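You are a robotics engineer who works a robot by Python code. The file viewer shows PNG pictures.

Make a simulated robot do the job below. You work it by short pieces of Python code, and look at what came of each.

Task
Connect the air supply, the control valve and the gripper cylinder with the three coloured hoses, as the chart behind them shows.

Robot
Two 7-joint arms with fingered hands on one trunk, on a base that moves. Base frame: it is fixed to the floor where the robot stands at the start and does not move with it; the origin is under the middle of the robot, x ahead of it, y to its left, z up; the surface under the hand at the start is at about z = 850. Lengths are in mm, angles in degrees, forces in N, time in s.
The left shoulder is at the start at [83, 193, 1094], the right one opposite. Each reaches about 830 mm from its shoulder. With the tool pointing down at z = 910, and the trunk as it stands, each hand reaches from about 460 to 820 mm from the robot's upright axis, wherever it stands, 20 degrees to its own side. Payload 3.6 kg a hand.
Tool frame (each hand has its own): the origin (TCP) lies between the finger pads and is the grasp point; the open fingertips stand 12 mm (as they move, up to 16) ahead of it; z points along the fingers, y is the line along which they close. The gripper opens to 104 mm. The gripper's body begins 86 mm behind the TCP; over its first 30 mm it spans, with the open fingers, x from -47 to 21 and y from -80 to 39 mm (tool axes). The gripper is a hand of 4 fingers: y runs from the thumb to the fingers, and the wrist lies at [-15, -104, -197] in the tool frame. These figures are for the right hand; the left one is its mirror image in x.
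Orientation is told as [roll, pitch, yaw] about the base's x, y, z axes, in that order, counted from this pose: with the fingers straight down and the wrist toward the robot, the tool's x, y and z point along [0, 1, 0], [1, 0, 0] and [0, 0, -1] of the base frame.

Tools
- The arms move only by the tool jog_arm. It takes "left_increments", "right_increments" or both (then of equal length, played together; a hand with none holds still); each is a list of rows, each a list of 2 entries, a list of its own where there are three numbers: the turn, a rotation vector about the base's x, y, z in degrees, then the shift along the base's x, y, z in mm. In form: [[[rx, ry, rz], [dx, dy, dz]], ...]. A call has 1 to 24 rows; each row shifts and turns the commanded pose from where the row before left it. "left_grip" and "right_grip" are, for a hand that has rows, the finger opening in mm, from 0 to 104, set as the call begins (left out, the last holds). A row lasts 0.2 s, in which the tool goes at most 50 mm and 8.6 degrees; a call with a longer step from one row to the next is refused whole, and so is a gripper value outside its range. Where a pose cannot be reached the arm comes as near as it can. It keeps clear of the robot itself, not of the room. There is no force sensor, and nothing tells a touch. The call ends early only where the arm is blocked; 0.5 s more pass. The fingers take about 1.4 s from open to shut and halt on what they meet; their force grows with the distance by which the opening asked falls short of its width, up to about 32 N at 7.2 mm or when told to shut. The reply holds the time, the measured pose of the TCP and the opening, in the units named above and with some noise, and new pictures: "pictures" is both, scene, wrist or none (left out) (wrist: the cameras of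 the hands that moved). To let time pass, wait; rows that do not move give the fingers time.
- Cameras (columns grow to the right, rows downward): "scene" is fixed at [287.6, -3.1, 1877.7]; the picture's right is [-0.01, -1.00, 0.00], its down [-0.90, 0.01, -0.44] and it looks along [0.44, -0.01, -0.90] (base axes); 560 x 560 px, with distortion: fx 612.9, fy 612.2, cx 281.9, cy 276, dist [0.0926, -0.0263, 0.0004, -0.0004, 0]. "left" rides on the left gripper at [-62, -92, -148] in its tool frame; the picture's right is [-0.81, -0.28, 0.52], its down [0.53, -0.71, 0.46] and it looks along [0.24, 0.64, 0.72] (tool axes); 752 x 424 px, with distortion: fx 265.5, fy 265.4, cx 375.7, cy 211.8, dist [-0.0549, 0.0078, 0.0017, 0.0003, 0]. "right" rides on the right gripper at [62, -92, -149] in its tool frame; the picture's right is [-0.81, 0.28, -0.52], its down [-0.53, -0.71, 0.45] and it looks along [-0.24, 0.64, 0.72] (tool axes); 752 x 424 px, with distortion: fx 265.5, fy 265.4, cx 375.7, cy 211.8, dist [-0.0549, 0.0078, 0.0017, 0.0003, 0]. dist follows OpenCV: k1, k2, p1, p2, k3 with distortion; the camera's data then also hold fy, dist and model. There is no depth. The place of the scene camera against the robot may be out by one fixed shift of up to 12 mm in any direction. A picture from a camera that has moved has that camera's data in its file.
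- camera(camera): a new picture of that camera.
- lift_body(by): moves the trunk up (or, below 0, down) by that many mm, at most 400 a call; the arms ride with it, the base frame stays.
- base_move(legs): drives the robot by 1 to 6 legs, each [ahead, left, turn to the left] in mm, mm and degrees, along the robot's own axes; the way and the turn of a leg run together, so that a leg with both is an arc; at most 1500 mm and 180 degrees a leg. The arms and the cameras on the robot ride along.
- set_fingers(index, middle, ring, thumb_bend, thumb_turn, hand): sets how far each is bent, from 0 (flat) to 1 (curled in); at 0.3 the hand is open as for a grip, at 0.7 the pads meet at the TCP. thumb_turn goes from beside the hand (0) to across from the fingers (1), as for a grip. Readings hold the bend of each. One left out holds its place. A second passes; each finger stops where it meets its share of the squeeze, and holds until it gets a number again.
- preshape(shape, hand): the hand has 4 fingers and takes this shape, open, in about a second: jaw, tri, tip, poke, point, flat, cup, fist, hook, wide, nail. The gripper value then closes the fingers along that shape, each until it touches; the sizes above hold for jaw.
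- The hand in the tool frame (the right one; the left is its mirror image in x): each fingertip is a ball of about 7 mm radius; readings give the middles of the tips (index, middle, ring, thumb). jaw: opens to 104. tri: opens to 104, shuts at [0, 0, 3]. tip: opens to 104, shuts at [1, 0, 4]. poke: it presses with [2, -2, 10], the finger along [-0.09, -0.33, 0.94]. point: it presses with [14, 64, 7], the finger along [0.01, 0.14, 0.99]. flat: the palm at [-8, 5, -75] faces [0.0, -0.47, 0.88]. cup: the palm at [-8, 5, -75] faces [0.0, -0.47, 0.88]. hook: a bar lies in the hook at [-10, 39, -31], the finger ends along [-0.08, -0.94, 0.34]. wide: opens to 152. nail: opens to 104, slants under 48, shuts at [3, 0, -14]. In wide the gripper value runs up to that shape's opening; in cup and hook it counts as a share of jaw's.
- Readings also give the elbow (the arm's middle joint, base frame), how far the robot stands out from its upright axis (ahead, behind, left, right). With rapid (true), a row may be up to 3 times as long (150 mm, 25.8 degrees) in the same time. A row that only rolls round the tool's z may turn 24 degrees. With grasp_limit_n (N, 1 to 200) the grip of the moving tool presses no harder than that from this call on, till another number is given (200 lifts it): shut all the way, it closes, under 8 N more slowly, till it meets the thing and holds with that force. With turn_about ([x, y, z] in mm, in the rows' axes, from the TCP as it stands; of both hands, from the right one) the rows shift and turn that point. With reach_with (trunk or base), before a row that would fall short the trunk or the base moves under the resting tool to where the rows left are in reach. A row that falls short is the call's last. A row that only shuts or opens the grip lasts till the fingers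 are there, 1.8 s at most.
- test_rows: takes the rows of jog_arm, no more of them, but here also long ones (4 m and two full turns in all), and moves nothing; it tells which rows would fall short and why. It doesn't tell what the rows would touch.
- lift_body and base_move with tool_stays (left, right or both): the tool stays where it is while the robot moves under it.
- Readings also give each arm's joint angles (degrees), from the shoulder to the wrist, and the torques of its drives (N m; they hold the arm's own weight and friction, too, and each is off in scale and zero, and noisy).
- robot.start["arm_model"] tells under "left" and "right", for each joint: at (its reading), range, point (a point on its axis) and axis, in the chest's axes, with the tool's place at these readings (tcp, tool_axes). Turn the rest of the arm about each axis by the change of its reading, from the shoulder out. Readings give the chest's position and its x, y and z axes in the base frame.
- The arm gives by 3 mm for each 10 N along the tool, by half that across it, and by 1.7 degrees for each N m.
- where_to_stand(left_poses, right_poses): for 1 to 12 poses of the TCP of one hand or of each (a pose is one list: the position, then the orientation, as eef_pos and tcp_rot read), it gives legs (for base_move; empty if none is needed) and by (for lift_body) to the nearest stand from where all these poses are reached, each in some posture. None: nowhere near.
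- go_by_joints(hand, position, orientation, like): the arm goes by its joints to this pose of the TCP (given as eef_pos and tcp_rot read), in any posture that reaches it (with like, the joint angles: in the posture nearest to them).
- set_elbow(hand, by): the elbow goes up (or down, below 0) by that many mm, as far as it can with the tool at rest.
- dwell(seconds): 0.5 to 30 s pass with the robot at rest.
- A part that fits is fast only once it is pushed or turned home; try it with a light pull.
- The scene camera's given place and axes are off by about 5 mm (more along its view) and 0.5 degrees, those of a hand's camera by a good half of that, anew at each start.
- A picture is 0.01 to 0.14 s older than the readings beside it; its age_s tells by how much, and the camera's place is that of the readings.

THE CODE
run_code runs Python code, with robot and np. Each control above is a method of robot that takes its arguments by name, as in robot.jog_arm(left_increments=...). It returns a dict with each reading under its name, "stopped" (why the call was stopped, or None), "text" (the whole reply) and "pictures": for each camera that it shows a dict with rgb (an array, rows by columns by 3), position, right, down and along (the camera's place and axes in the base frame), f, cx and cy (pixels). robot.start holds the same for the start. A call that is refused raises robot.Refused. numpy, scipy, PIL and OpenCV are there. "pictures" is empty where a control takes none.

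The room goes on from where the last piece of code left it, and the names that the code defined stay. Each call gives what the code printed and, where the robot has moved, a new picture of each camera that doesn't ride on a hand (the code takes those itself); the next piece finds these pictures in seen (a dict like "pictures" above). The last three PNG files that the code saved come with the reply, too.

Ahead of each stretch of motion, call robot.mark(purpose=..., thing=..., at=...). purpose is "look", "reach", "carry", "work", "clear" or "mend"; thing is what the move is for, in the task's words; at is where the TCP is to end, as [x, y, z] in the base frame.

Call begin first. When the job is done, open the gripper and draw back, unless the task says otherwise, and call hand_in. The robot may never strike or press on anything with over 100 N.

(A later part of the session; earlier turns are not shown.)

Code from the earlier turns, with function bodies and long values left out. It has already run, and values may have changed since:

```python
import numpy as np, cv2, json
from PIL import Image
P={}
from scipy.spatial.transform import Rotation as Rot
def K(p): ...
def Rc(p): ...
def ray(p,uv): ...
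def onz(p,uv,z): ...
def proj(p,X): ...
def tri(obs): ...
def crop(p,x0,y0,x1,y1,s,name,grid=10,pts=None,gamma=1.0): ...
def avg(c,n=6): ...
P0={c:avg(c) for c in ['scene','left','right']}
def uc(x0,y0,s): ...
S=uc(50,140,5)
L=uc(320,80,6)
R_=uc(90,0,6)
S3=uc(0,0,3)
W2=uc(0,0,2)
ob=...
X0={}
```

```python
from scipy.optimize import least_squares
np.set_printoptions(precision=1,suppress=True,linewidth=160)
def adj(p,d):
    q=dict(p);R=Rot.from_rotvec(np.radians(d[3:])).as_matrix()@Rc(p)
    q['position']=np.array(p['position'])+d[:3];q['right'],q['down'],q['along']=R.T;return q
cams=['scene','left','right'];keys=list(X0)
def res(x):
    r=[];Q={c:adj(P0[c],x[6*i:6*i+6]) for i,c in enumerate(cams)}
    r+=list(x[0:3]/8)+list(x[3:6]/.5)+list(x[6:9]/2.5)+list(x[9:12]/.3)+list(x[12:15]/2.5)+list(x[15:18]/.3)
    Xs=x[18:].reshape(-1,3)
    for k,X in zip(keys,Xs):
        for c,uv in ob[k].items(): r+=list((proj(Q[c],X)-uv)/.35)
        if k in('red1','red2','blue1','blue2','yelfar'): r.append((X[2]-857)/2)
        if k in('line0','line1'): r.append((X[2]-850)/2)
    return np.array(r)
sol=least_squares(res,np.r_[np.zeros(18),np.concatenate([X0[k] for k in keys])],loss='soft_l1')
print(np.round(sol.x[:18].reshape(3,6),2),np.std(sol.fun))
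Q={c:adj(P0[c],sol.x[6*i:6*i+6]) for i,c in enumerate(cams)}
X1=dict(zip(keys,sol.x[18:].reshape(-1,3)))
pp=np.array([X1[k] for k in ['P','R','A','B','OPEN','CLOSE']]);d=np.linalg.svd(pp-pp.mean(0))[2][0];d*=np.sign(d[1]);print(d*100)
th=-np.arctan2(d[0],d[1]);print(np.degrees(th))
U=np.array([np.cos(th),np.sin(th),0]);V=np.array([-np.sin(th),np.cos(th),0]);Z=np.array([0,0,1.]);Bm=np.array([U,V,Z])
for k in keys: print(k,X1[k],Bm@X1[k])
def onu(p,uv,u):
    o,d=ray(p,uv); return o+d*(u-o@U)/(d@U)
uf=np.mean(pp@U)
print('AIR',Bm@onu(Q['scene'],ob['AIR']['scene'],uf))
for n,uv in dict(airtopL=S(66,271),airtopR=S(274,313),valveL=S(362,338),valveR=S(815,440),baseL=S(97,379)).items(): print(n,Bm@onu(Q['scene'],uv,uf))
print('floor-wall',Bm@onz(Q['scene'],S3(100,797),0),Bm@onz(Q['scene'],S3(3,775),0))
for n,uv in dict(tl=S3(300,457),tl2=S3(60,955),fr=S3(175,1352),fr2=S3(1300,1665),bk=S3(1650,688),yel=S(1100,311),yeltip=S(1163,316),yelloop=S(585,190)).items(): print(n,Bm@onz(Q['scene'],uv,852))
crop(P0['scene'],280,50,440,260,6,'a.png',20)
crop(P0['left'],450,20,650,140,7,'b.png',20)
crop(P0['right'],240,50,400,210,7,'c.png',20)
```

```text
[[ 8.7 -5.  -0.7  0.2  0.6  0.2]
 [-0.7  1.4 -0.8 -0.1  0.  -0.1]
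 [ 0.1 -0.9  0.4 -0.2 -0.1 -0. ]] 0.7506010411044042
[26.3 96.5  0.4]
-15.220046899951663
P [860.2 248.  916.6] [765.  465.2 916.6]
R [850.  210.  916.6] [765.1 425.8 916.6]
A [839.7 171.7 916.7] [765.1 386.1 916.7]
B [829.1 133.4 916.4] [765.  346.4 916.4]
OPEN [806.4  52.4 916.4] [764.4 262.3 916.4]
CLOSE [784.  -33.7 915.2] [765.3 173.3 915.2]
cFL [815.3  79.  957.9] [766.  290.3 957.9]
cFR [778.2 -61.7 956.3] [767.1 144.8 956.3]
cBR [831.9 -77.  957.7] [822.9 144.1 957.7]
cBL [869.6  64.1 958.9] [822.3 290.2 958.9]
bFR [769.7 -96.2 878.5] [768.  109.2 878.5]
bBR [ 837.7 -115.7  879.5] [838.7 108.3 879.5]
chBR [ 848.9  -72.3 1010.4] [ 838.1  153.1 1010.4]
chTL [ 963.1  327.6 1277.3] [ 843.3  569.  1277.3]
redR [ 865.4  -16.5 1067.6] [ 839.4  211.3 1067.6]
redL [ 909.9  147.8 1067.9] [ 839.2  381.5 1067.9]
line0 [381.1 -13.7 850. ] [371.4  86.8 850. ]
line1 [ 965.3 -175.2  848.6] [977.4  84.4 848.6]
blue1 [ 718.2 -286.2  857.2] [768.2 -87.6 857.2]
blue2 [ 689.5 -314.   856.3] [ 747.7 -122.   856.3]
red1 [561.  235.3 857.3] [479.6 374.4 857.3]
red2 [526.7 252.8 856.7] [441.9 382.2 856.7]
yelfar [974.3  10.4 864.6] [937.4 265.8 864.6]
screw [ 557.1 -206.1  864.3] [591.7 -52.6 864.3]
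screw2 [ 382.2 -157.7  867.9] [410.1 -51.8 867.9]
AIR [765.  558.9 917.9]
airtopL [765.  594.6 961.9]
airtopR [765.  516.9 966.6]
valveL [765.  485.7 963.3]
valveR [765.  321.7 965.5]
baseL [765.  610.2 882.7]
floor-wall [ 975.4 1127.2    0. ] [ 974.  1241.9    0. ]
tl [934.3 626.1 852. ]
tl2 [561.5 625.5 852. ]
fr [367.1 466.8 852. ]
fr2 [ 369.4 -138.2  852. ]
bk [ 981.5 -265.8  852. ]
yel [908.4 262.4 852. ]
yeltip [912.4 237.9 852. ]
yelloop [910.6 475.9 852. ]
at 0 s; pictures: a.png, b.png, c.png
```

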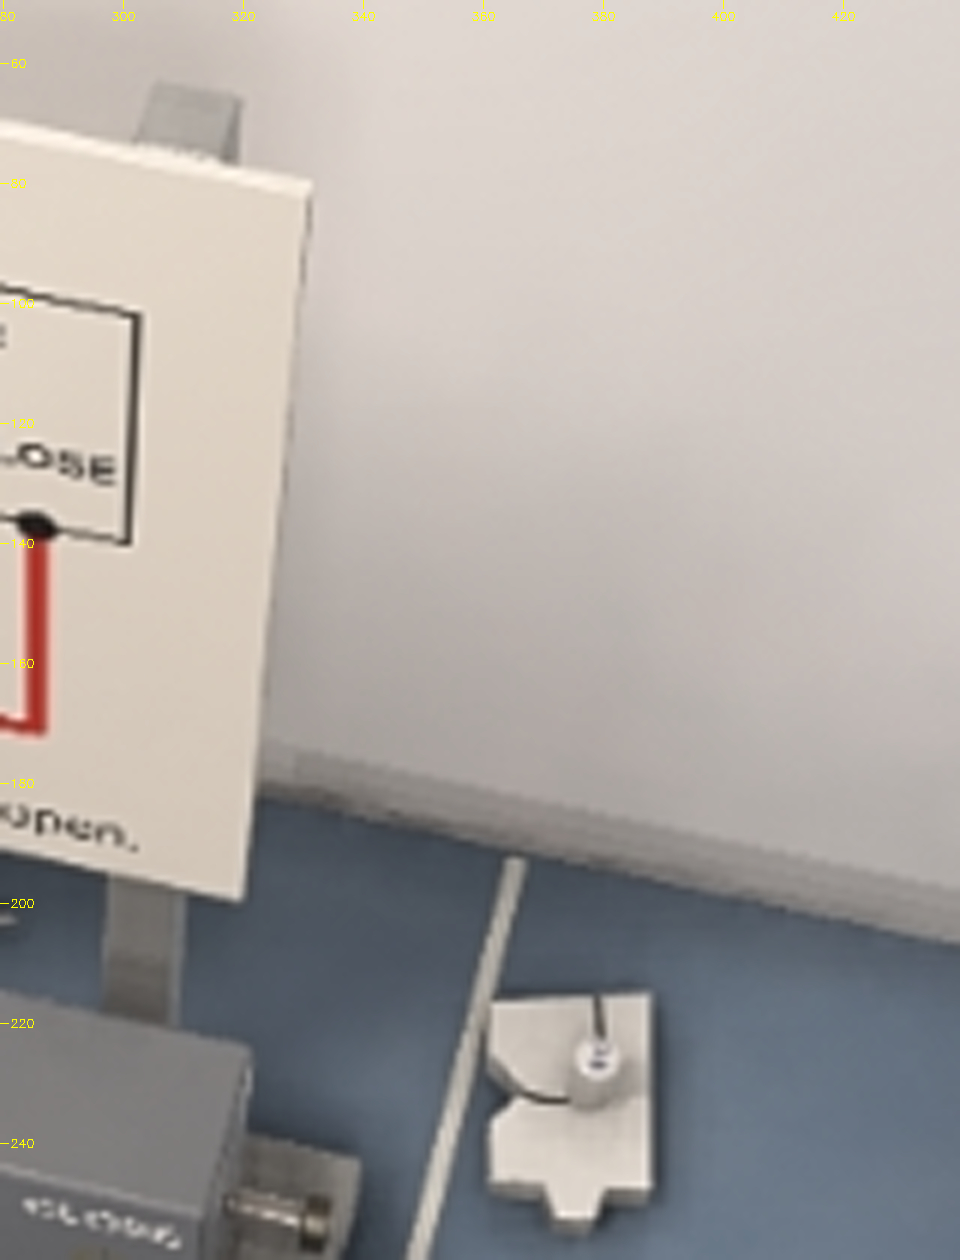

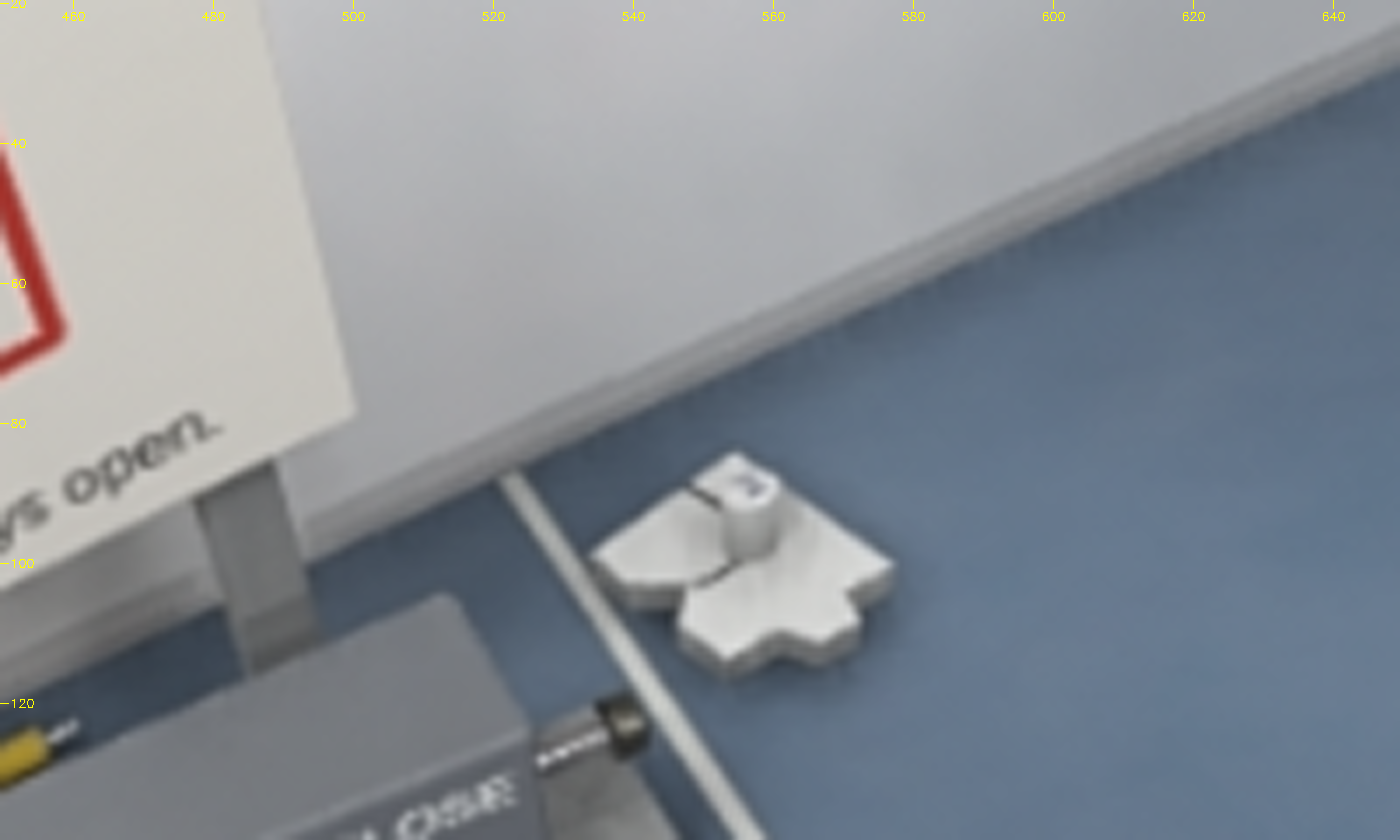

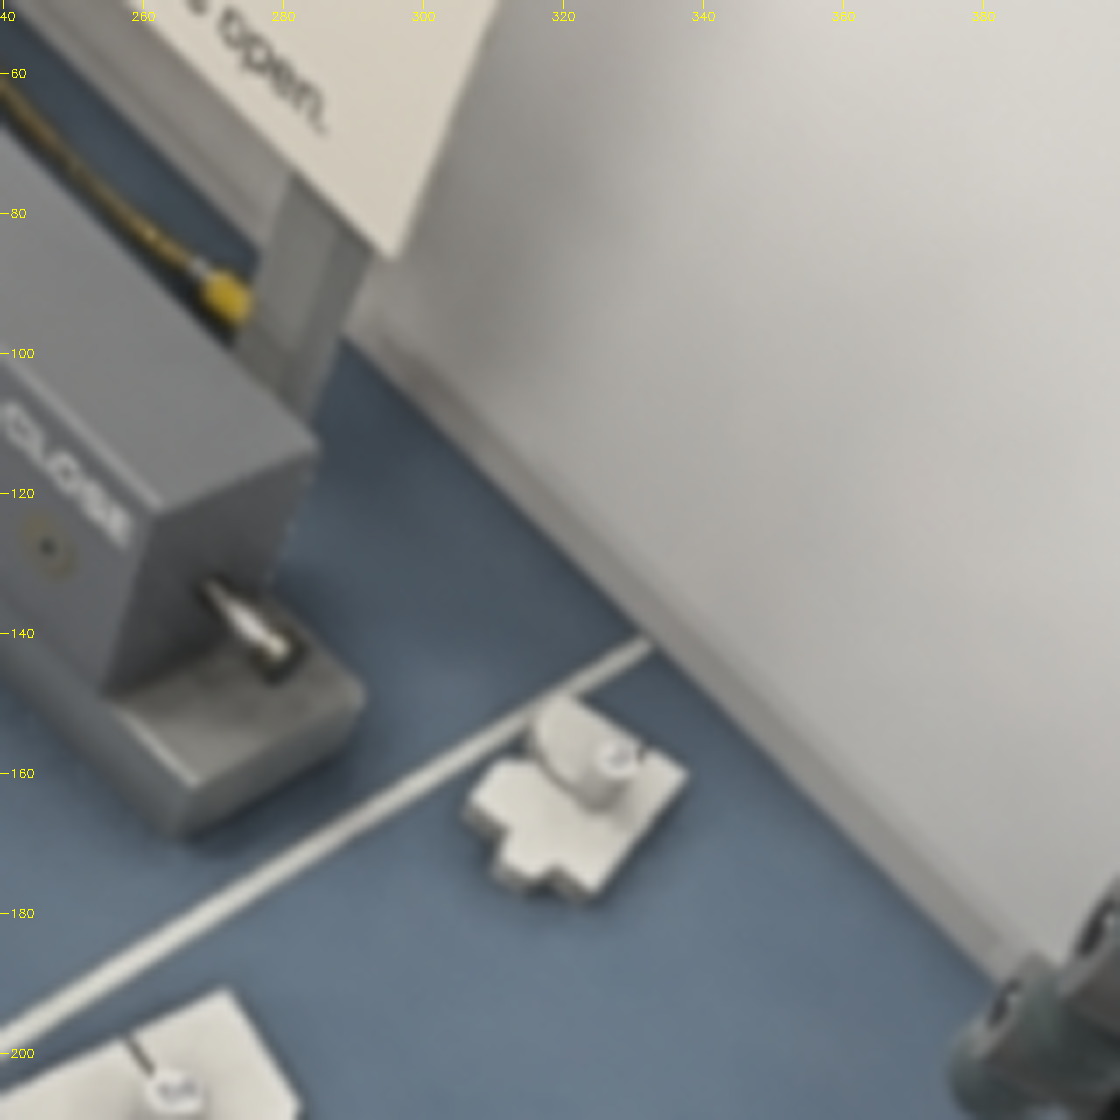

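```python
R0=np.array([[0,1,0],[1,0,0],[0,0,-1.]]).T
def RfromE(e): return Rot.from_euler('xyz',e,degrees=True).as_matrix()@R0
def EfromR(R): return Rot.from_matrix(R@R0.T).as_euler('xyz',degrees=True)
def rv(ax,deg): return Rot.from_rotvec(np.radians(deg)*np.array(ax,float)/np.linalg.norm(ax)).as_matrix()
def W(b): return Bm.T@np.array(b,float)
AM=robot.start['arm_model']
def fk(hand,q,chest=None):
    m=AM[hand];R=np.eye(3);t=np.zeros(3);pts=[];axs=[]
    for i in range(7):
        a=np.array(m['axis'][i]);p=np.array(m['point'][i]);pts.append(R@p+t);axs.append(R@a)
        Ri=rv(a,q[i]-m['at'][i]);t=R@(p-Ri@p)+t;R=R@Ri
    tcp=R@np.array(m['tcp'])+t;Rt=R@np.array(m['tool_axes']).T;pts=np.array(pts);axs=np.array(axs)
    if chest is not None:
        cp,cR=chest;return cR@tcp+cp,cR@Rt,pts@cR.T+cp,axs@cR.T
    return tcp,Rt,pts,axs
def chest_of(r): return np.array(r['chest position']),np.array(r['chest axes']).T
def ik(hand,pos,R,chest,q0,it=80):
    q=np.array(q0,float);lo,hi=np.array(AM[hand]['range']).T
    for k in range(it):
        p,Rt,pts,axs=fk(hand,q,chest)
        e=np.r_[pos-p,200*Rot.from_matrix(R@Rt.T).as_rotvec()]
        if np.linalg.norm(e)<.3:break
        J=np.vstack([np.cross(axs,p-pts).T,200*axs.T])
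        free=np.ones(7,bool)
        for rep in range(3):
            Jf=J*free;dq=np.degrees(Jf.T@np.linalg.solve(Jf@Jf.T+200*np.eye(6),e))
            bad=((q>=hi-1e-6)&(dq>0))|((q<=lo+1e-6)&(dq<0))
            if not bad.any():break
            free&=~bad
        dq*=min(1,15/max(1e-9,np.abs(dq).max()));q=np.clip(q+dq,lo,hi)
    return q,np.linalg.norm(e)
st=robot.start;ch0=chest_of(st)
for h in['left','right']:
    p,Rt,pts,axs=fk(h,st[h+'_joint angles'],ch0);print(p,pts,np.linalg.norm(pts[3]-pts[1]),np.linalg.norm(pts[5]-pts[3]))
def Rplug(hand,a,t):
    a=np.array(a,float);a/=np.linalg.norm(a);up=Z-a*(a@Z);up/=np.linalg.norm(up)
    z=-np.cos(np.radians(t))*up+np.sin(np.radians(t))*a;x=np.cos(np.radians(t))*a+np.sin(np.radians(t))*up
    if hand=='left':x=-x
    return np.array([x,np.cross(z,x),z]).T
def pose(p,R): return [float(v) for v in np.r_[p,EfromR(R)]]
for h in['left','right']:
    for name,v in dict(AIR=559,P=465,A=386,OPEN=262,CLOSE=173).items():
        r=robot.where_to_stand(**{h+'_poses':[pose(W([745,v,917]),Rplug(h,U,25))]});print(h,name,r['text'])
Ry=rv(Z,20)@Rplug('left',-V,-50)
for h in['left','right']:
    r=robot.where_to_stand(**{h+'_poses':[pose(W([905,262,860]),Ry)]});print(h,'yellow',r['text'])
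print(Bm@onz(Q['scene'],S3(365,1425),0))
```

```text
[ 555.   177.1 1188.8] [[  83.8  124.1 1093.8]
 [  83.8  192.1 1093.8]
 [ 159.8  244.5 1109.2]
 [ 345.2  348.7 1166.7]
 [ 395.   309.9 1239.9]
 [ 450.7  192.1 1386.1]
 [ 483.8  192.1 1342.2]] 313.3159731284065 289.47106836092036
[ 514.8 -257.1 1176.4] [[  83.8 -125.1 1093.8]
 [  83.8 -193.1 1093.8]
 [ 144.9 -263.4 1102.9]
 [ 299.5 -414.2 1146.9]
 [ 348.8 -382.1 1223.6]
 [ 410.1 -271.9 1373.5]
 [ 443.2 -272.  1329.6]] 313.3744065641539 289.5287252040276
left AIR legs: [[225.0, 0.0, 0.0]]
by: 0.0
left P legs: [[150.0, 0.0, 0.0]]
by: -100.0
left A legs: [[150.0, 0.0, 0.0]]
by: 0.0
left OPEN legs: [[150.0, 0.0, 0.0]]
by: 0.0
left CLOSE legs: [[150.0, -75.0, 0.0]]
by: 0.0
right AIR legs: [[225.0, 450.0, 0.0], [0.0, 0.0, 15.0]]
by: 0.0
right P legs: [[300.0, 300.0, 0.0]]
by: 0.0
right A legs: [[300.0, 225.0, 0.0]]
by: 0.0
right OPEN legs: [[225.0, 150.0, 0.0]]
by: 0.0
right CLOSE legs: [[225.0, 75.0, 0.0]]
by: 0.0
left yellow legs: [[300.0, -150.0, 0.0], [0.0, 0.0, -15.0]]
by: 0.0
right yellow legs: [[300.0, 0.0, 0.0]]
by: 0.0
[413.5 592.    0. ]
at 0 s; pictures: scene
```

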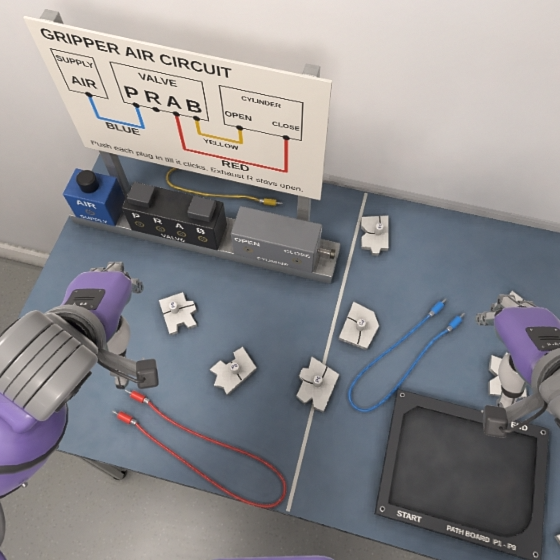

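```python
def topview(p,z=857,u0=330,u1=1010,v0=-350,v1=680,s=1.5):
    uu,vv=np.meshgrid(np.arange(u1,u0,-1/s),np.arange(v1,v0,-1/s),indexing='ij')
    X=np.stack([uu,vv,np.full_like(uu,z)],-1).reshape(-1,3)@Bm
    Xc=(X-p['position'])@Rc(p);n=Xc[:,:2]/np.maximum(Xc[:,2:],1e-3);r2=np.minimum((n**2).sum(1,keepdims=True),9);k=p['dist']
    x,y=n[:,:1],n[:,1:];f=1+k[0]*r2+k[1]*r2**2
    xd=x*f+2*k[2]*x*y+k[3]*(r2+2*x*x);yd=y*f+k[2]*(r2+2*y*y)+2*k[3]*x*y
    mx=(xd*p['f']+p['cx']).reshape(uu.shape).astype(np.float32);my=(yd*p['fy']+p['cy']).reshape(uu.shape).astype(np.float32)
    im=cv2.remap(p['rgb'],mx,my,cv2.INTER_CUBIC)
    g=100 if s<3 else 20
    for u in range((u0//g+1)*g,u1,g):
        Y=int((u1-u)*s);cv2.line(im,(0,Y),(15,Y),(255,255,0),1);cv2.putText(im,str(u),(16,Y+4),0,.45,(255,255,0),1)
        for v in range((v0//g+1)*g,v1,g): cv2.circle(im,(int((v1-v)*s),Y),1,(255,255,0),-1)
    for v in range((v0//g+1)*g,v1,g):
        Xx=int((v1-v)*s);cv2.line(im,(Xx,0),(Xx,15),(255,255,0),1);cv2.putText(im,str(v),(Xx-12,28),0,.45,(255,255,0),1)
    return im
Image.fromarray(topview(Q['scene'])).save('a.png')
for u in[800,900,970]:
    print(u,robot.where_to_stand(left_poses=[pose(W([u,0,900]),RfromE([0,0,165]))])['text'].replace('\n',' '))
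crop(P0['left'],180,260,400,424,5,'b.png',20)
```

```text
800 legs: [[300.0, -150.0, 0.0], [0.0, 0.0, -30.0]] by: 100.0
900 legs: [[525.0, -750.0, 0.0], [0.0, 0.0, -15.0]] by: 0.0
970 legs: [[525.0, -750.0, 0.0], [0.0, 0.0, -15.0]] by: 0.0
at 0 s; pictures: scene, a.png, b.png
```

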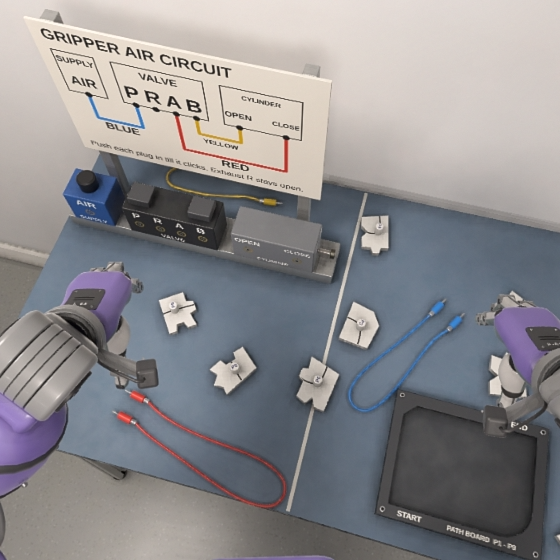

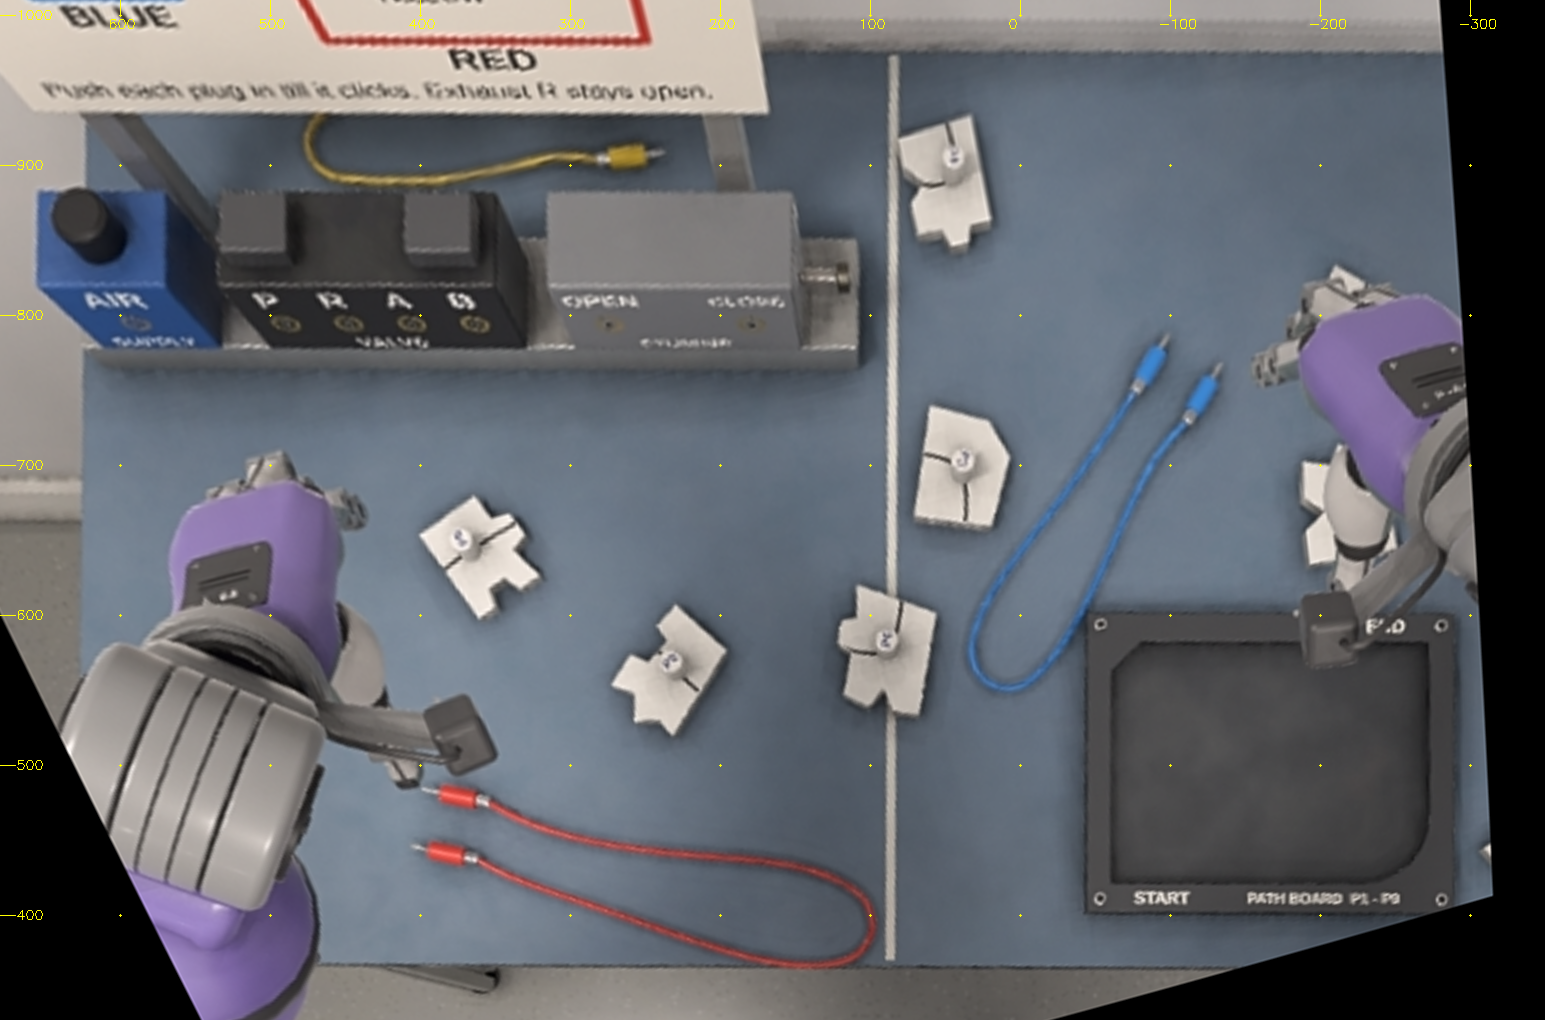

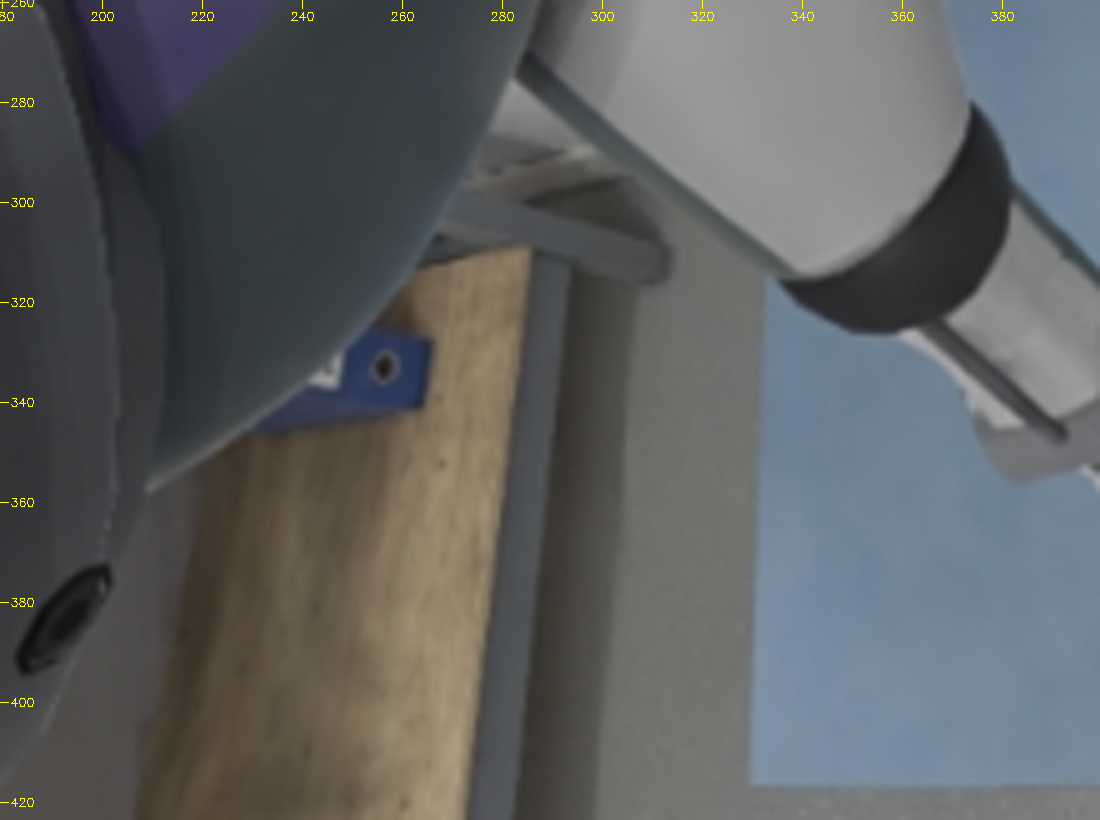

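```python
def show(r,hands=('left',)):
    print('t',r.get('time'),'stopped',r.get('stopped'),'base',r.get('robot x, y, heading'),'chest',r.get('chest position'))
    for h in hands:
        print(h,'pos',r[h+'_eef_pos'],'bench',Bm@np.array(r[h+'_eef_pos']),'rot',r[h+'_tcp_rot'],'gap',r[h+'_finger_gap'],'bend',r[h+'_bend'])
        print('  tips',r[h+'_fingertips'],'\n  q',r[h+'_joint angles'],'tau',r[h+'_joint torques'],'elbow',Bm@np.array(r[h+'_elbow']))
robot.mark(purpose='reach',thing='blue hose plug',at=[718,-286,861])
r=robot.preshape(shape='tip',hand='left');show(r);print(r['text'])
pl=avg('left',2);ps=avg('scene',2);pr=avg('right',2)
crop(pl,150,100,550,424,3,'a.png',50)
crop(ps,0,230,200,500,5,'b.png',20)
```

```text
t 0.9 stopped None base [1.0, -1.3, 0.0] chest [66.9, -0.5, 1104.7]
left pos [554.2, 177.0, 1190.4] bench [ 488.3  316.3 1190.4] rot [0.0, 0.0, -0.1] gap 103.3 bend [0.31, 0.9, 0.92, 0.3, 0.97]
  tips [[-0.9, 58.5, 3.2], [8.8, -4.0, -41.4], [24.8, -7.5, -51.0], [0.2, -59.2, 2.2]] 
  q [134.4, 34.0, -47.5, 89.0, 66.2, -115.2, 41.7] tau [15.43, -0.4, 5.49, 0.02, -0.42, 0.64, 0.06] elbow [ 239.2  426.7 1166.9]
time: 0.9
left_eef_pos: [554.2, 177.0, 1190.4]
left_tcp_rot: [0.0, 0.0, -0.1]
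left_finger_gap: 103.3
left_shape: tip
left_bend: [0.31, 0.9, 0.92, 0.3, 0.97]
left_fingertips: [[-0.9, 58.5, 3.2], [8.8, -4.0, -41.4], [24.8, -7.5, -51.0], [0.2, -59.2, 2.2]]
left_joint angles: [134.4, 34.0, -47.5, 89.0, 66.2, -115.2, 41.7]
left_joint torques: [15.43, -0.4, 5.49, 0.02, -0.42, 0.64, 0.06]
left_elbow: [342.8, 348.9, 1166.9]
right_eef_pos: [513.9, -255.8, 1176.4]
right_tcp_rot: [0.0, -0.1, 0.0]
right_finger_gap: 103.3
right_shape: jaw
right_bend: [0.3, 0.3, 0.3, 0.3, 0.97]
right_fingertips: [[6.6, 58.2, 3.9], [-11.3, 58.8, 4.1], [-27.4, 58.9, -0.1], [-0.5, -59.1, 1.4]]
right_joint angles: [131.4, 48.7, -44.0, 98.3, -106.6, 115.0, -141.7]
right_joint torques: [13.39, -1.23, 4.69, -0.2, -0.48, -0.56, 0.03]
right_elbow: [300.5, -414.4, 1147.8]
trunk travel left (down, up): [-325.0, 211.0]
robot x, y, heading: [1.0, -1.3, 0.0]
stands out: [621.0, 279.0, 428.0, 492.0]
chest position: [66.9, -0.5, 1104.7]
chest axes: [[0.8388, 0.0, -0.5444], [0.0, 1.0, 0.0], [0.5444, 0.0, 0.8388]]
at 1 s; pictures: scene, a.png, b.png
```

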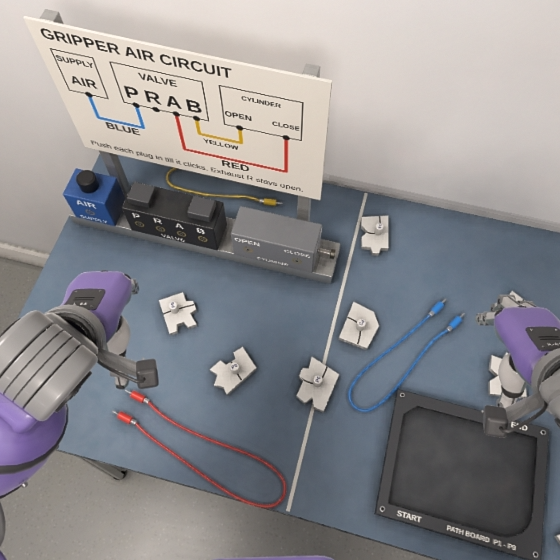

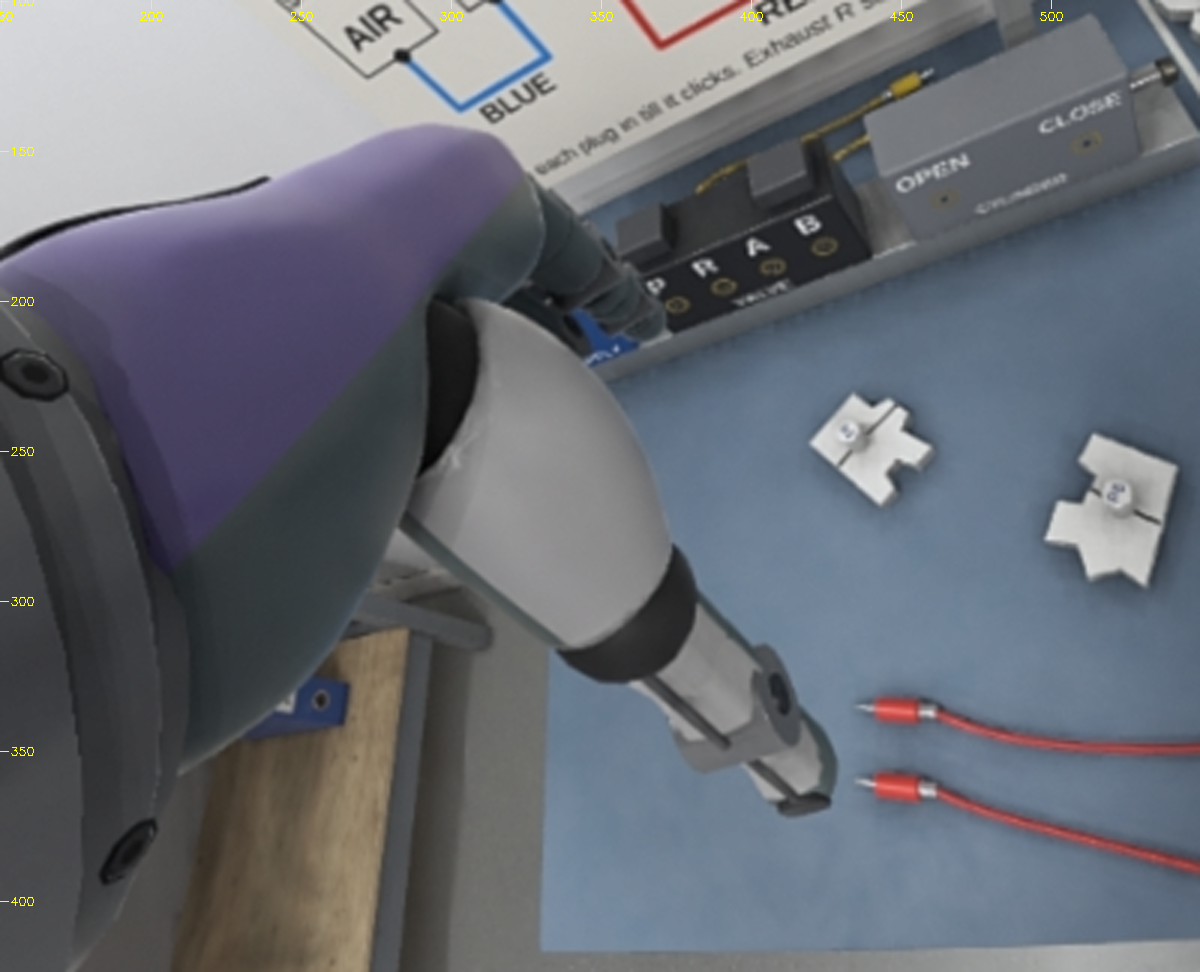

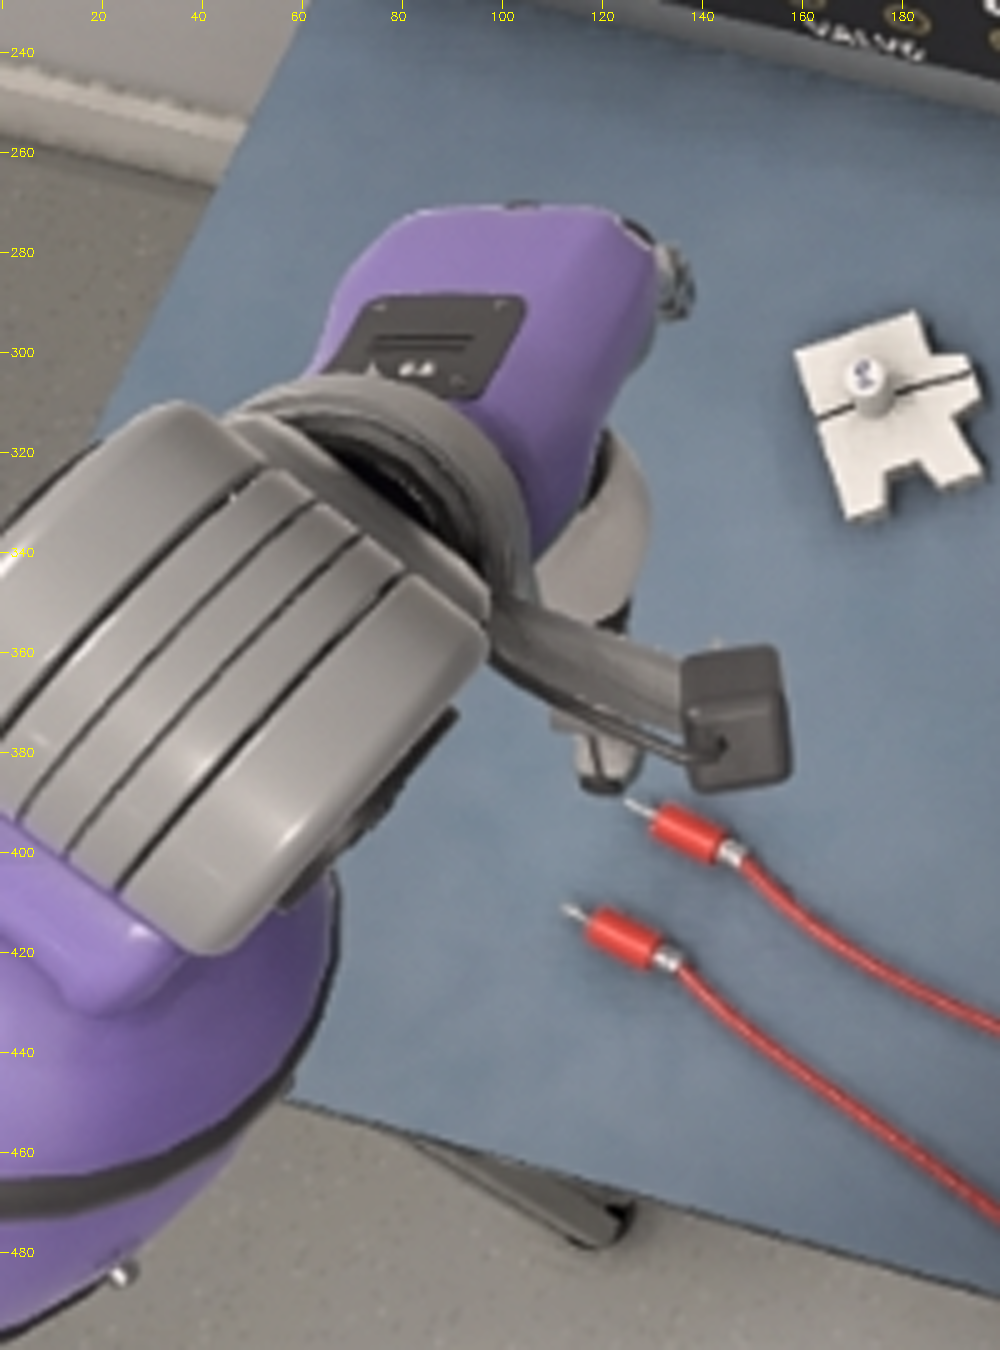

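```python
C=uc(280,50,6)
print('post top back',Bm@onz(Q['scene'],C(152,82),1277),Bm@onz(Q['scene'],C(243,98),1277),'chart top',Bm@onz(Q['scene'],C(310,182),1277))
print('post low',Bm@onu(Q['scene'],C(107,880),843),Bm@onu(Q['scene'],C(185,895),843))
C2=uc(240,50,7)
for uv in [(287,178),(335,228),(372,256)]: print([ (Bm@onu(Q['right'],C2(*uv),u)) for u in (843,865)])
def caps_hand(g,hand='left'):
    h=g/2
    c=[((-1,h+7,4),(-3,h+15,-14),7.5),((-3,h+15,-14),(-5,h*.6+28,-40),9),((-5,h*.6+28,-40),(-8,28,-80),11),
       ((0,-h-7,3),(0,-h-16,-20),8),((0,-h-16,-20),(0,-h*.5-33,-55),11),((0,-h*.5-33,-55),(-3,-35,-90),18),
       ((11,28,-82),(10,22,-36),10),((10,22,-36),(9,-4,-41),9),((30,25,-85),(27,20,-42),10),((27,20,-42),(25,-8,-51),9),
       ((-3,18,-88),(-1,-50,-128),20),((28,18,-90),(28,-50,-128),20),((13,20,-90),(15,-50,-128),22),
       ((15,-64,-144),(15,-70,-152),38),((15,-100,-192),(15,-104,-197),56),
       ((-66,-100,-158),(-66,-101,-160),20),((-20,-75,-155),(-60,-100,-165),12)]
    P=[];Rr=[]
    for a,b,r in c:
        for s in np.linspace(0,1,4):P.append(np.array(a)*(1-s)+np.array(b)*s);Rr.append(r)
    P=np.array(P)
    if hand=='right':P[:,0]*=-1
    return P,np.array(Rr)
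BOX=dict(wall=([985,-2000,0],[1200,2000,3000]),wrail=([976,-2000,0],[1200,2000,880]),post=([841,172,850],[866,199,1278]),chart=([836,152,1009],[843,570,1278]),
 cyl=([765,144,850],[824,291,959]),valve=([765,321,850],[824,486,985]),air=([765,517,850],[824,595,995]),rail=([765,108,850],[842,612,881]),rod=([783,112,903],[807,144,927]),piece=([835,18,850],[930,80,886]))
def clear(pos,R,g,hand='left',skip_tip=True,boxes=None):
    P,Rr=caps_hand(g,hand);X=(P@R.T+pos)@Bm.T;out={}
    for k,(lo,hi) in (boxes or BOX).items():
        d=np.linalg.norm(np.maximum(np.maximum(np.array(lo)-X,X-np.array(hi)),0),axis=1)-Rr;out[k]=d.min()
    m=P[:,2]<-19
    out['table']=(X[m,2]-Rr[m]-850).min()
    return out
best=[]
for pl_,pp_ in dict(near=[905,262,860],far=[946,266,860]).items():
  for hand in['left','right']:
    b=[]
    for psi in range(-10,46,5):
        for t in range(20,76,5):
            for rho in(-10,0,10):
                R=rv(Z,psi)@rv(V,rho)@Rplug('left',-V,-t)
                c=clear(W(pp_),R,28,hand);c['table']+=8
                b.append((min(c.values()),psi,t,rho,min(c,key=c.get)))
    b.sort(reverse=True);print(pl_,hand,[(round(x[0]),)+x[1:] for x in b[:8]]);print('   rho0',[(round(x[0]),)+x[1:] for x in b if x[3]==0][:8])
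```

```text
post top back [ 863.3  193.4 1277. ] [ 863.8  173.5 1277. ] chart top [ 845.   154.5 1277. ]
post low [843.  192.5 997.2] [843.  169.9 998.3]
[array([ 843. ,  193.1, 1001.1]), array([865. , 208.5, 982.7])]
[array([ 843. ,  174.8, 1000.5]), array([865. , 189.2, 982.1])]
[array([ 843. ,  161.8, 1002.6]), array([865. , 175.5, 984.3])]
near left [(8, 45, 40, -10, 'post'), (6, 35, 45, 0, 'post'), (6, 40, 40, 0, 'post'), (6, 45, 35, 0, 'post'), (6, 45, 40, 0, 'wall'), (5, 20, 55, 10, 'post'), (5, 35, 50, 0, 'piece'), (5, 30, 50, 0, 'piece')]
   rho0 [(6, 35, 45, 0, 'post'), (6, 40, 40, 0, 'post'), (6, 45, 35, 0, 'post'), (6, 45, 40, 0, 'wall'), (5, 35, 50, 0, 'piece'), (5, 30, 50, 0, 'piece'), (5, 40, 45, 0, 'wall'), (2, 45, 45, 0, 'wall')]
near right [(3, 30, 50, -10, 'post'), (1, 35, 50, -10, 'wall'), (0, 20, 60, 0, 'post'), (0, 20, 55, 10, 'wrail'), (-1, 15, 60, 10, 'chart'), (-1, 25, 55, 0, 'chart'), (-1, 35, 45, -10, 'chart'), (-1, 40, 45, -10, 'wall')]
   rho0 [(0, 20, 60, 0, 'post'), (-1, 25, 55, 0, 'chart'), (-3, 35, 45, 0, 'wall'), (-3, 30, 50, 0, 'chart'), (-4, 15, 60, 0, 'post'), (-4, 25, 60, 0, 'wrail'), (-5, 35, 50, 0, 'wall'), (-6, 10, 50, 0, 'post')]
far left [(-10, 40, 25, -10, 'wall'), (-11, 15, 45, -10, 'wall'), (-11, 20, 45, -10, 'wall'), (-11, 5, 55, 0, 'wall'), (-11, 0, 70, 0, 'wrail'), (-11, 0, 65, 0, 'wrail'), (-11, -5, 60, 10, 'wrail'), (-11, 0, 75, 10, 'wrail')]
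   rho0 [(-11, 5, 55, 0, 'wall'), (-11, 0, 70, 0, 'wrail'), (-11, 0, 65, 0, 'wrail'), (-12, 0, 60, 0, 'cyl'), (-13, 10, 50, 0, 'wall'), (-14, 5, 60, 0, 'piece'), (-14, 10, 55, 0, 'wall'), (-15, 5, 65, 0, 'piece')]
far right [(-10, 10, 55, -10, 'wrail'), (-10, 0, 60, 0, 'post'), (-11, 5, 55, -10, 'rod'), (-11, 5, 50, -10, 'rod'), (-11, 0, 60, 10, 'wrail'), (-12, -5, 65, 10, 'rod'), (-12, 10, 40, -10, 'post'), (-12, 10, 45, -10, 'post')]
   rho0 [(-10, 0, 60, 0, 'post'), (-14, 5, 55, 0, 'post'), (-14, 0, 65, 0, 'piece'), (-16, 5, 60, 0, 'wrail'), (-16, 5, 65, 0, 'wrail'), (-17, 10, 55, 0, 'wall'), (-18, 15, 35, 0, 'wall'), (-18, 15, 30, 0, 'chart')]
at 1 s; pictures: none, as the robot has not moved
```

```python
import time
def rodb(a,ang):
    a=np.array(a,float);a/=np.linalg.norm(a);Kx=np.array([[0,-a[2],a[1]],[a[2],0,-a[0]],[-a[1],a[0],0]])
    return np.eye(3)+np.sin(ang)[:,None,None]*Kx+(1-np.cos(ang))[:,None,None]*(Kx@Kx)
def fkb(hand,q):
    m=AM[hand];n=len(q);R=np.tile(np.eye(3),(n,1,1));t=np.zeros((n,3));pts=[];axs=[]
    for i in range(7):
        a=np.array(m['axis'][i]);p=np.array(m['point'][i]);pts.append(R@p+t);axs.append(R@a)
        Ri=rodb(a,np.radians(q[:,i]-m['at'][i]));t=np.einsum('nij,nj->ni',R,p-Ri@p)+t;R=R@Ri
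    return R@np.array(m['tcp'])+t,R@np.array(m['tool_axes']).T,np.stack(pts,1),np.stack(axs,1)
def ikb(hand,pos,R,q0,it=60,k0=1.0):
    q=np.array(q0,float).copy();lo,hi=np.array(AM[hand]['range']).T
    for k in range(it):
        p,Rt,pts,axs=fkb(hand,q)
        e=np.c_[pos-p,200*Rot.from_matrix(R@Rt.transpose(0,2,1)).as_rotvec()]
        J=np.concatenate([np.cross(axs,p[:,None]-pts),200*axs],2).transpose(0,2,1)
        Ji=J.transpose(0,2,1)@np.linalg.inv(J@J.transpose(0,2,1)+100*np.eye(6))
        g=k0*4*(np.exp(-(q-lo)/12)-np.exp(-(hi-q)/12))*(k<it-8)
        dq=np.degrees(np.einsum('nij,nj->ni',Ji,e))+g-np.einsum('nij,nj->ni',Ji@J,g)
        dq*=np.minimum(1,12/np.maximum(1e-9,np.abs(dq).max(1)))[:,None];q=np.clip(q+dq,lo,hi)
    return q,np.linalg.norm(e,axis=1),np.minimum(q-lo,hi-q).min(1),pts
def chest_at(u,v,hd):
    Rz=rv(Z,hd+np.degrees(th));return W([u,v,0])+Rz@(ch0[0]-[1,-1.3,0]),Rz@ch0[1]
def hd(deg): return np.cos(np.radians(deg))*U+np.sin(np.radians(deg))*V
T=25
tg=dict(B1=(W([768,-88,861]),Rplug('left',hd(-27),T)),Bhi=(W([650,100,1250]),Rplug('left',hd(0),T)),AIR=(W([745,559,917]),Rplug('left',U,T)),P=(W([745,465,917]),Rplug('left',U,T)),
 B2=(W([620,150,861]),Rplug('left',hd(-90),T)),A=(W([745,386,917]),Rplug('left',U,T)),OPEN=(W([745,262,917]),Rplug('left',U,T)),CLOSE=(W([745,173,917]),Rplug('left',U,T)),
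 R1=(W([480,374,861]),Rplug('left',hd(80),T)),R2=(W([442,382,861]),Rplug('left',hd(80),T)),Y=(W([905,262,861]),rv(Z,30)@Rplug('left',-V,-52)))
def evalstands(stands,tg,hand='left',q0=None):
    pos=[];Rs=[]
    for s in stands:
        cp,cR=chest_at(*s)
        for k,(p,R) in tg.items():pos.append(cR.T@(p-cp));Rs.append(cR.T@R)
    q0=st[hand+'_joint angles'] if q0 is None else q0
    q,e,m,pts=ikb(hand,np.array(pos),np.array(Rs),np.tile(q0,(len(pos),1)),it=90)
    m=np.where(e>2,-e,m).reshape(len(stands),-1);return m,q.reshape(len(stands),-1,7),pts.reshape(len(stands),-1,7,3)
stands=[(u,v,h) for u in(100,170,240,310) for v in(-100,0,100,200) for h in(-10,10,30)]
m,q,pts=evalstands(stands,tg)
print(list(tg))
for s,mm in zip(stands,m):print(s,np.round(mm).astype(int))
```

```text
['B1', 'Bhi', 'AIR', 'P', 'B2', 'A', 'OPEN', 'CLOSE', 'R1', 'R2', 'Y']
(100, -100, -10) [  11  -93   44   37   24   26   12    7 -139 -133  -58]
(100, -100, 10) [  16    0   -7   36   36   26   14   10 -140 -150 -106]
(100, -100, 30) [-193    4  -58  -20   47   20   19   11  -99 -115 -198]
(100, 0, -10) [  12  -85   36   24   16   14    7    8 -223 -231  -63]
(100, 0, 10) [ -84  -12   35   23   30   16   10    9 -172 -186 -112]
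(100, 0, 30) [-338 -121  -18   22   39   20    9  -43 -153 -147 -272]
(100, 100, -10) [   4  -71   23   12   14    7    8    6 -315 -323  -78]
(100, 100, 10) [-286  -69   23   15   30   11    9    8 -260 -264 -136]
(100, 100, 30) [-474 -263   22   19   28   12  -63 -200 -137 -152 -329]
(100, 200, -10) [-181  -59   12    7   20    8    5    6 -294 -291 -101]
(100, 200, 10) [-467 -208   14   10   37    9    8  -92 -195 -199 -212]
(100, 200, 30) [-608 -346   19   10   14  -19 -215 -333 -126 -117 -494]
(170, -100, -10) [   8 -142   51   40   11   28    8    5 -142 -136   -7]
(170, -100, 10) [  12  -51   41   29   20   20   11   10 -168 -173  -56]
(170, -100, 30) [ -55    0   -7   36   36   26   16   13 -134 -143 -142]
(170, 0, -10) [   8 -130   39   24    1   12    5    0 -246 -233  -12]
(170, 0, 10) [   4  -62   28   18   14   12   11    8 -208 -217  -62]
(170, 0, 30) [-235  -25   35   24   30   17   12   11 -175 -208 -183]
(170, 100, -10) [   9 -116   23    9   -3    5    0  -23 -356 -347  -28]
(170, 100, 10) [-195  -73   17   11   14   10    8    4 -258 -262  -78]
(170, 100, 30) [-393 -136   23   16   31   13   10  -59 -153 -170 -363]
(170, 200, -10) [-146 -106    8    5    6    2  -25  -29 -281 -278  -52]
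(170, 200, 10) [-388 -156   10   11   22    9    4    3 -197 -204 -140]
(170, 200, 30) [-541 -280   15   13   20   12  -79 -224 -121 -147 -449]
(240, -100, -10) [   3 -177   42   38    0   26    7    1 -143 -136   14]
(240, -100, 10) [  10  -92   39   27    7   17    9    8 -186 -176   -4]
(240, -100, 30) [   3  -29   40   28   21   19   13   13 -158 -164 -123]
(240, 0, -10) [   1 -158   37   23 -117   12    1  -43 -217 -183   10]
(240, 0, 10) [   8  -97   26   15   -4    9    6   -6 -237 -242  -13]
(240, 0, 30) [-161  -57   27   17   14   13   13    8 -241 -245 -216]
(240, 100, -10) [   6 -146   22    8 -126    1  -49  -78 -345 -365    9]
(240, 100, 10) [-128 -106   14    9    0    9   -8  -30 -256 -250  -67]
(240, 100, 30) [-330  -82   17   13   15   13    8    2 -177 -194 -303]
(240, 200, -10) [ -95 -138    7    1  -43  -36  -80  -84 -267 -270  -10]
(240, 200, 10) [-326 -117    9    7    9   -4  -31  -28 -204 -210 -175]
(240, 200, 30) [-481 -208   13   13   23    9   -3 -147 -181 -215 -373]
(310, -100, -10) [ -50 -207   30   26  -79   13   -6  -18 -119  -80    8]
(310, -100, 10) [   1 -123   43   30  -41   17    6   -2 -176 -143   13]
(310, -100, 30) [   5  -59   35   24    7   16   12    7 -178 -182  -47]
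(310, 0, -10) [ -51 -191   25   10 -280    1  -19  -98 -162 -133    9]
(310, 0, 10) [   2 -122   29   14 -128    6   -7  -60 -229 -201   10]
(310, 0, 30) [-118  -82   23   15    0   12    6   -5 -265 -235 -135]
(310, 100, -10) [ -23 -182    9   -5 -442  -22 -104 -126 -368 -410    9]
(310, 100, 10) [-104 -131   13    6 -108    1  -64  -85 -247 -272    8]
(310, 100, 30) [-280 -111   14   12    1    9   -7  -28 -199 -200 -247]
(310, 200, -10) [ -75 -174   -8  -18 -118  -86 -122 -163 -272 -455    7]
(310, 200, 10) [-288 -143    6   -5  -16  -54  -85  -61 -229 -292 -126]
(310, 200, 30) [-425 -172   12    6   10   -4  -29  -86 -246 -269 -350]
at 1 s; pictures: none, as the robot has not moved
```

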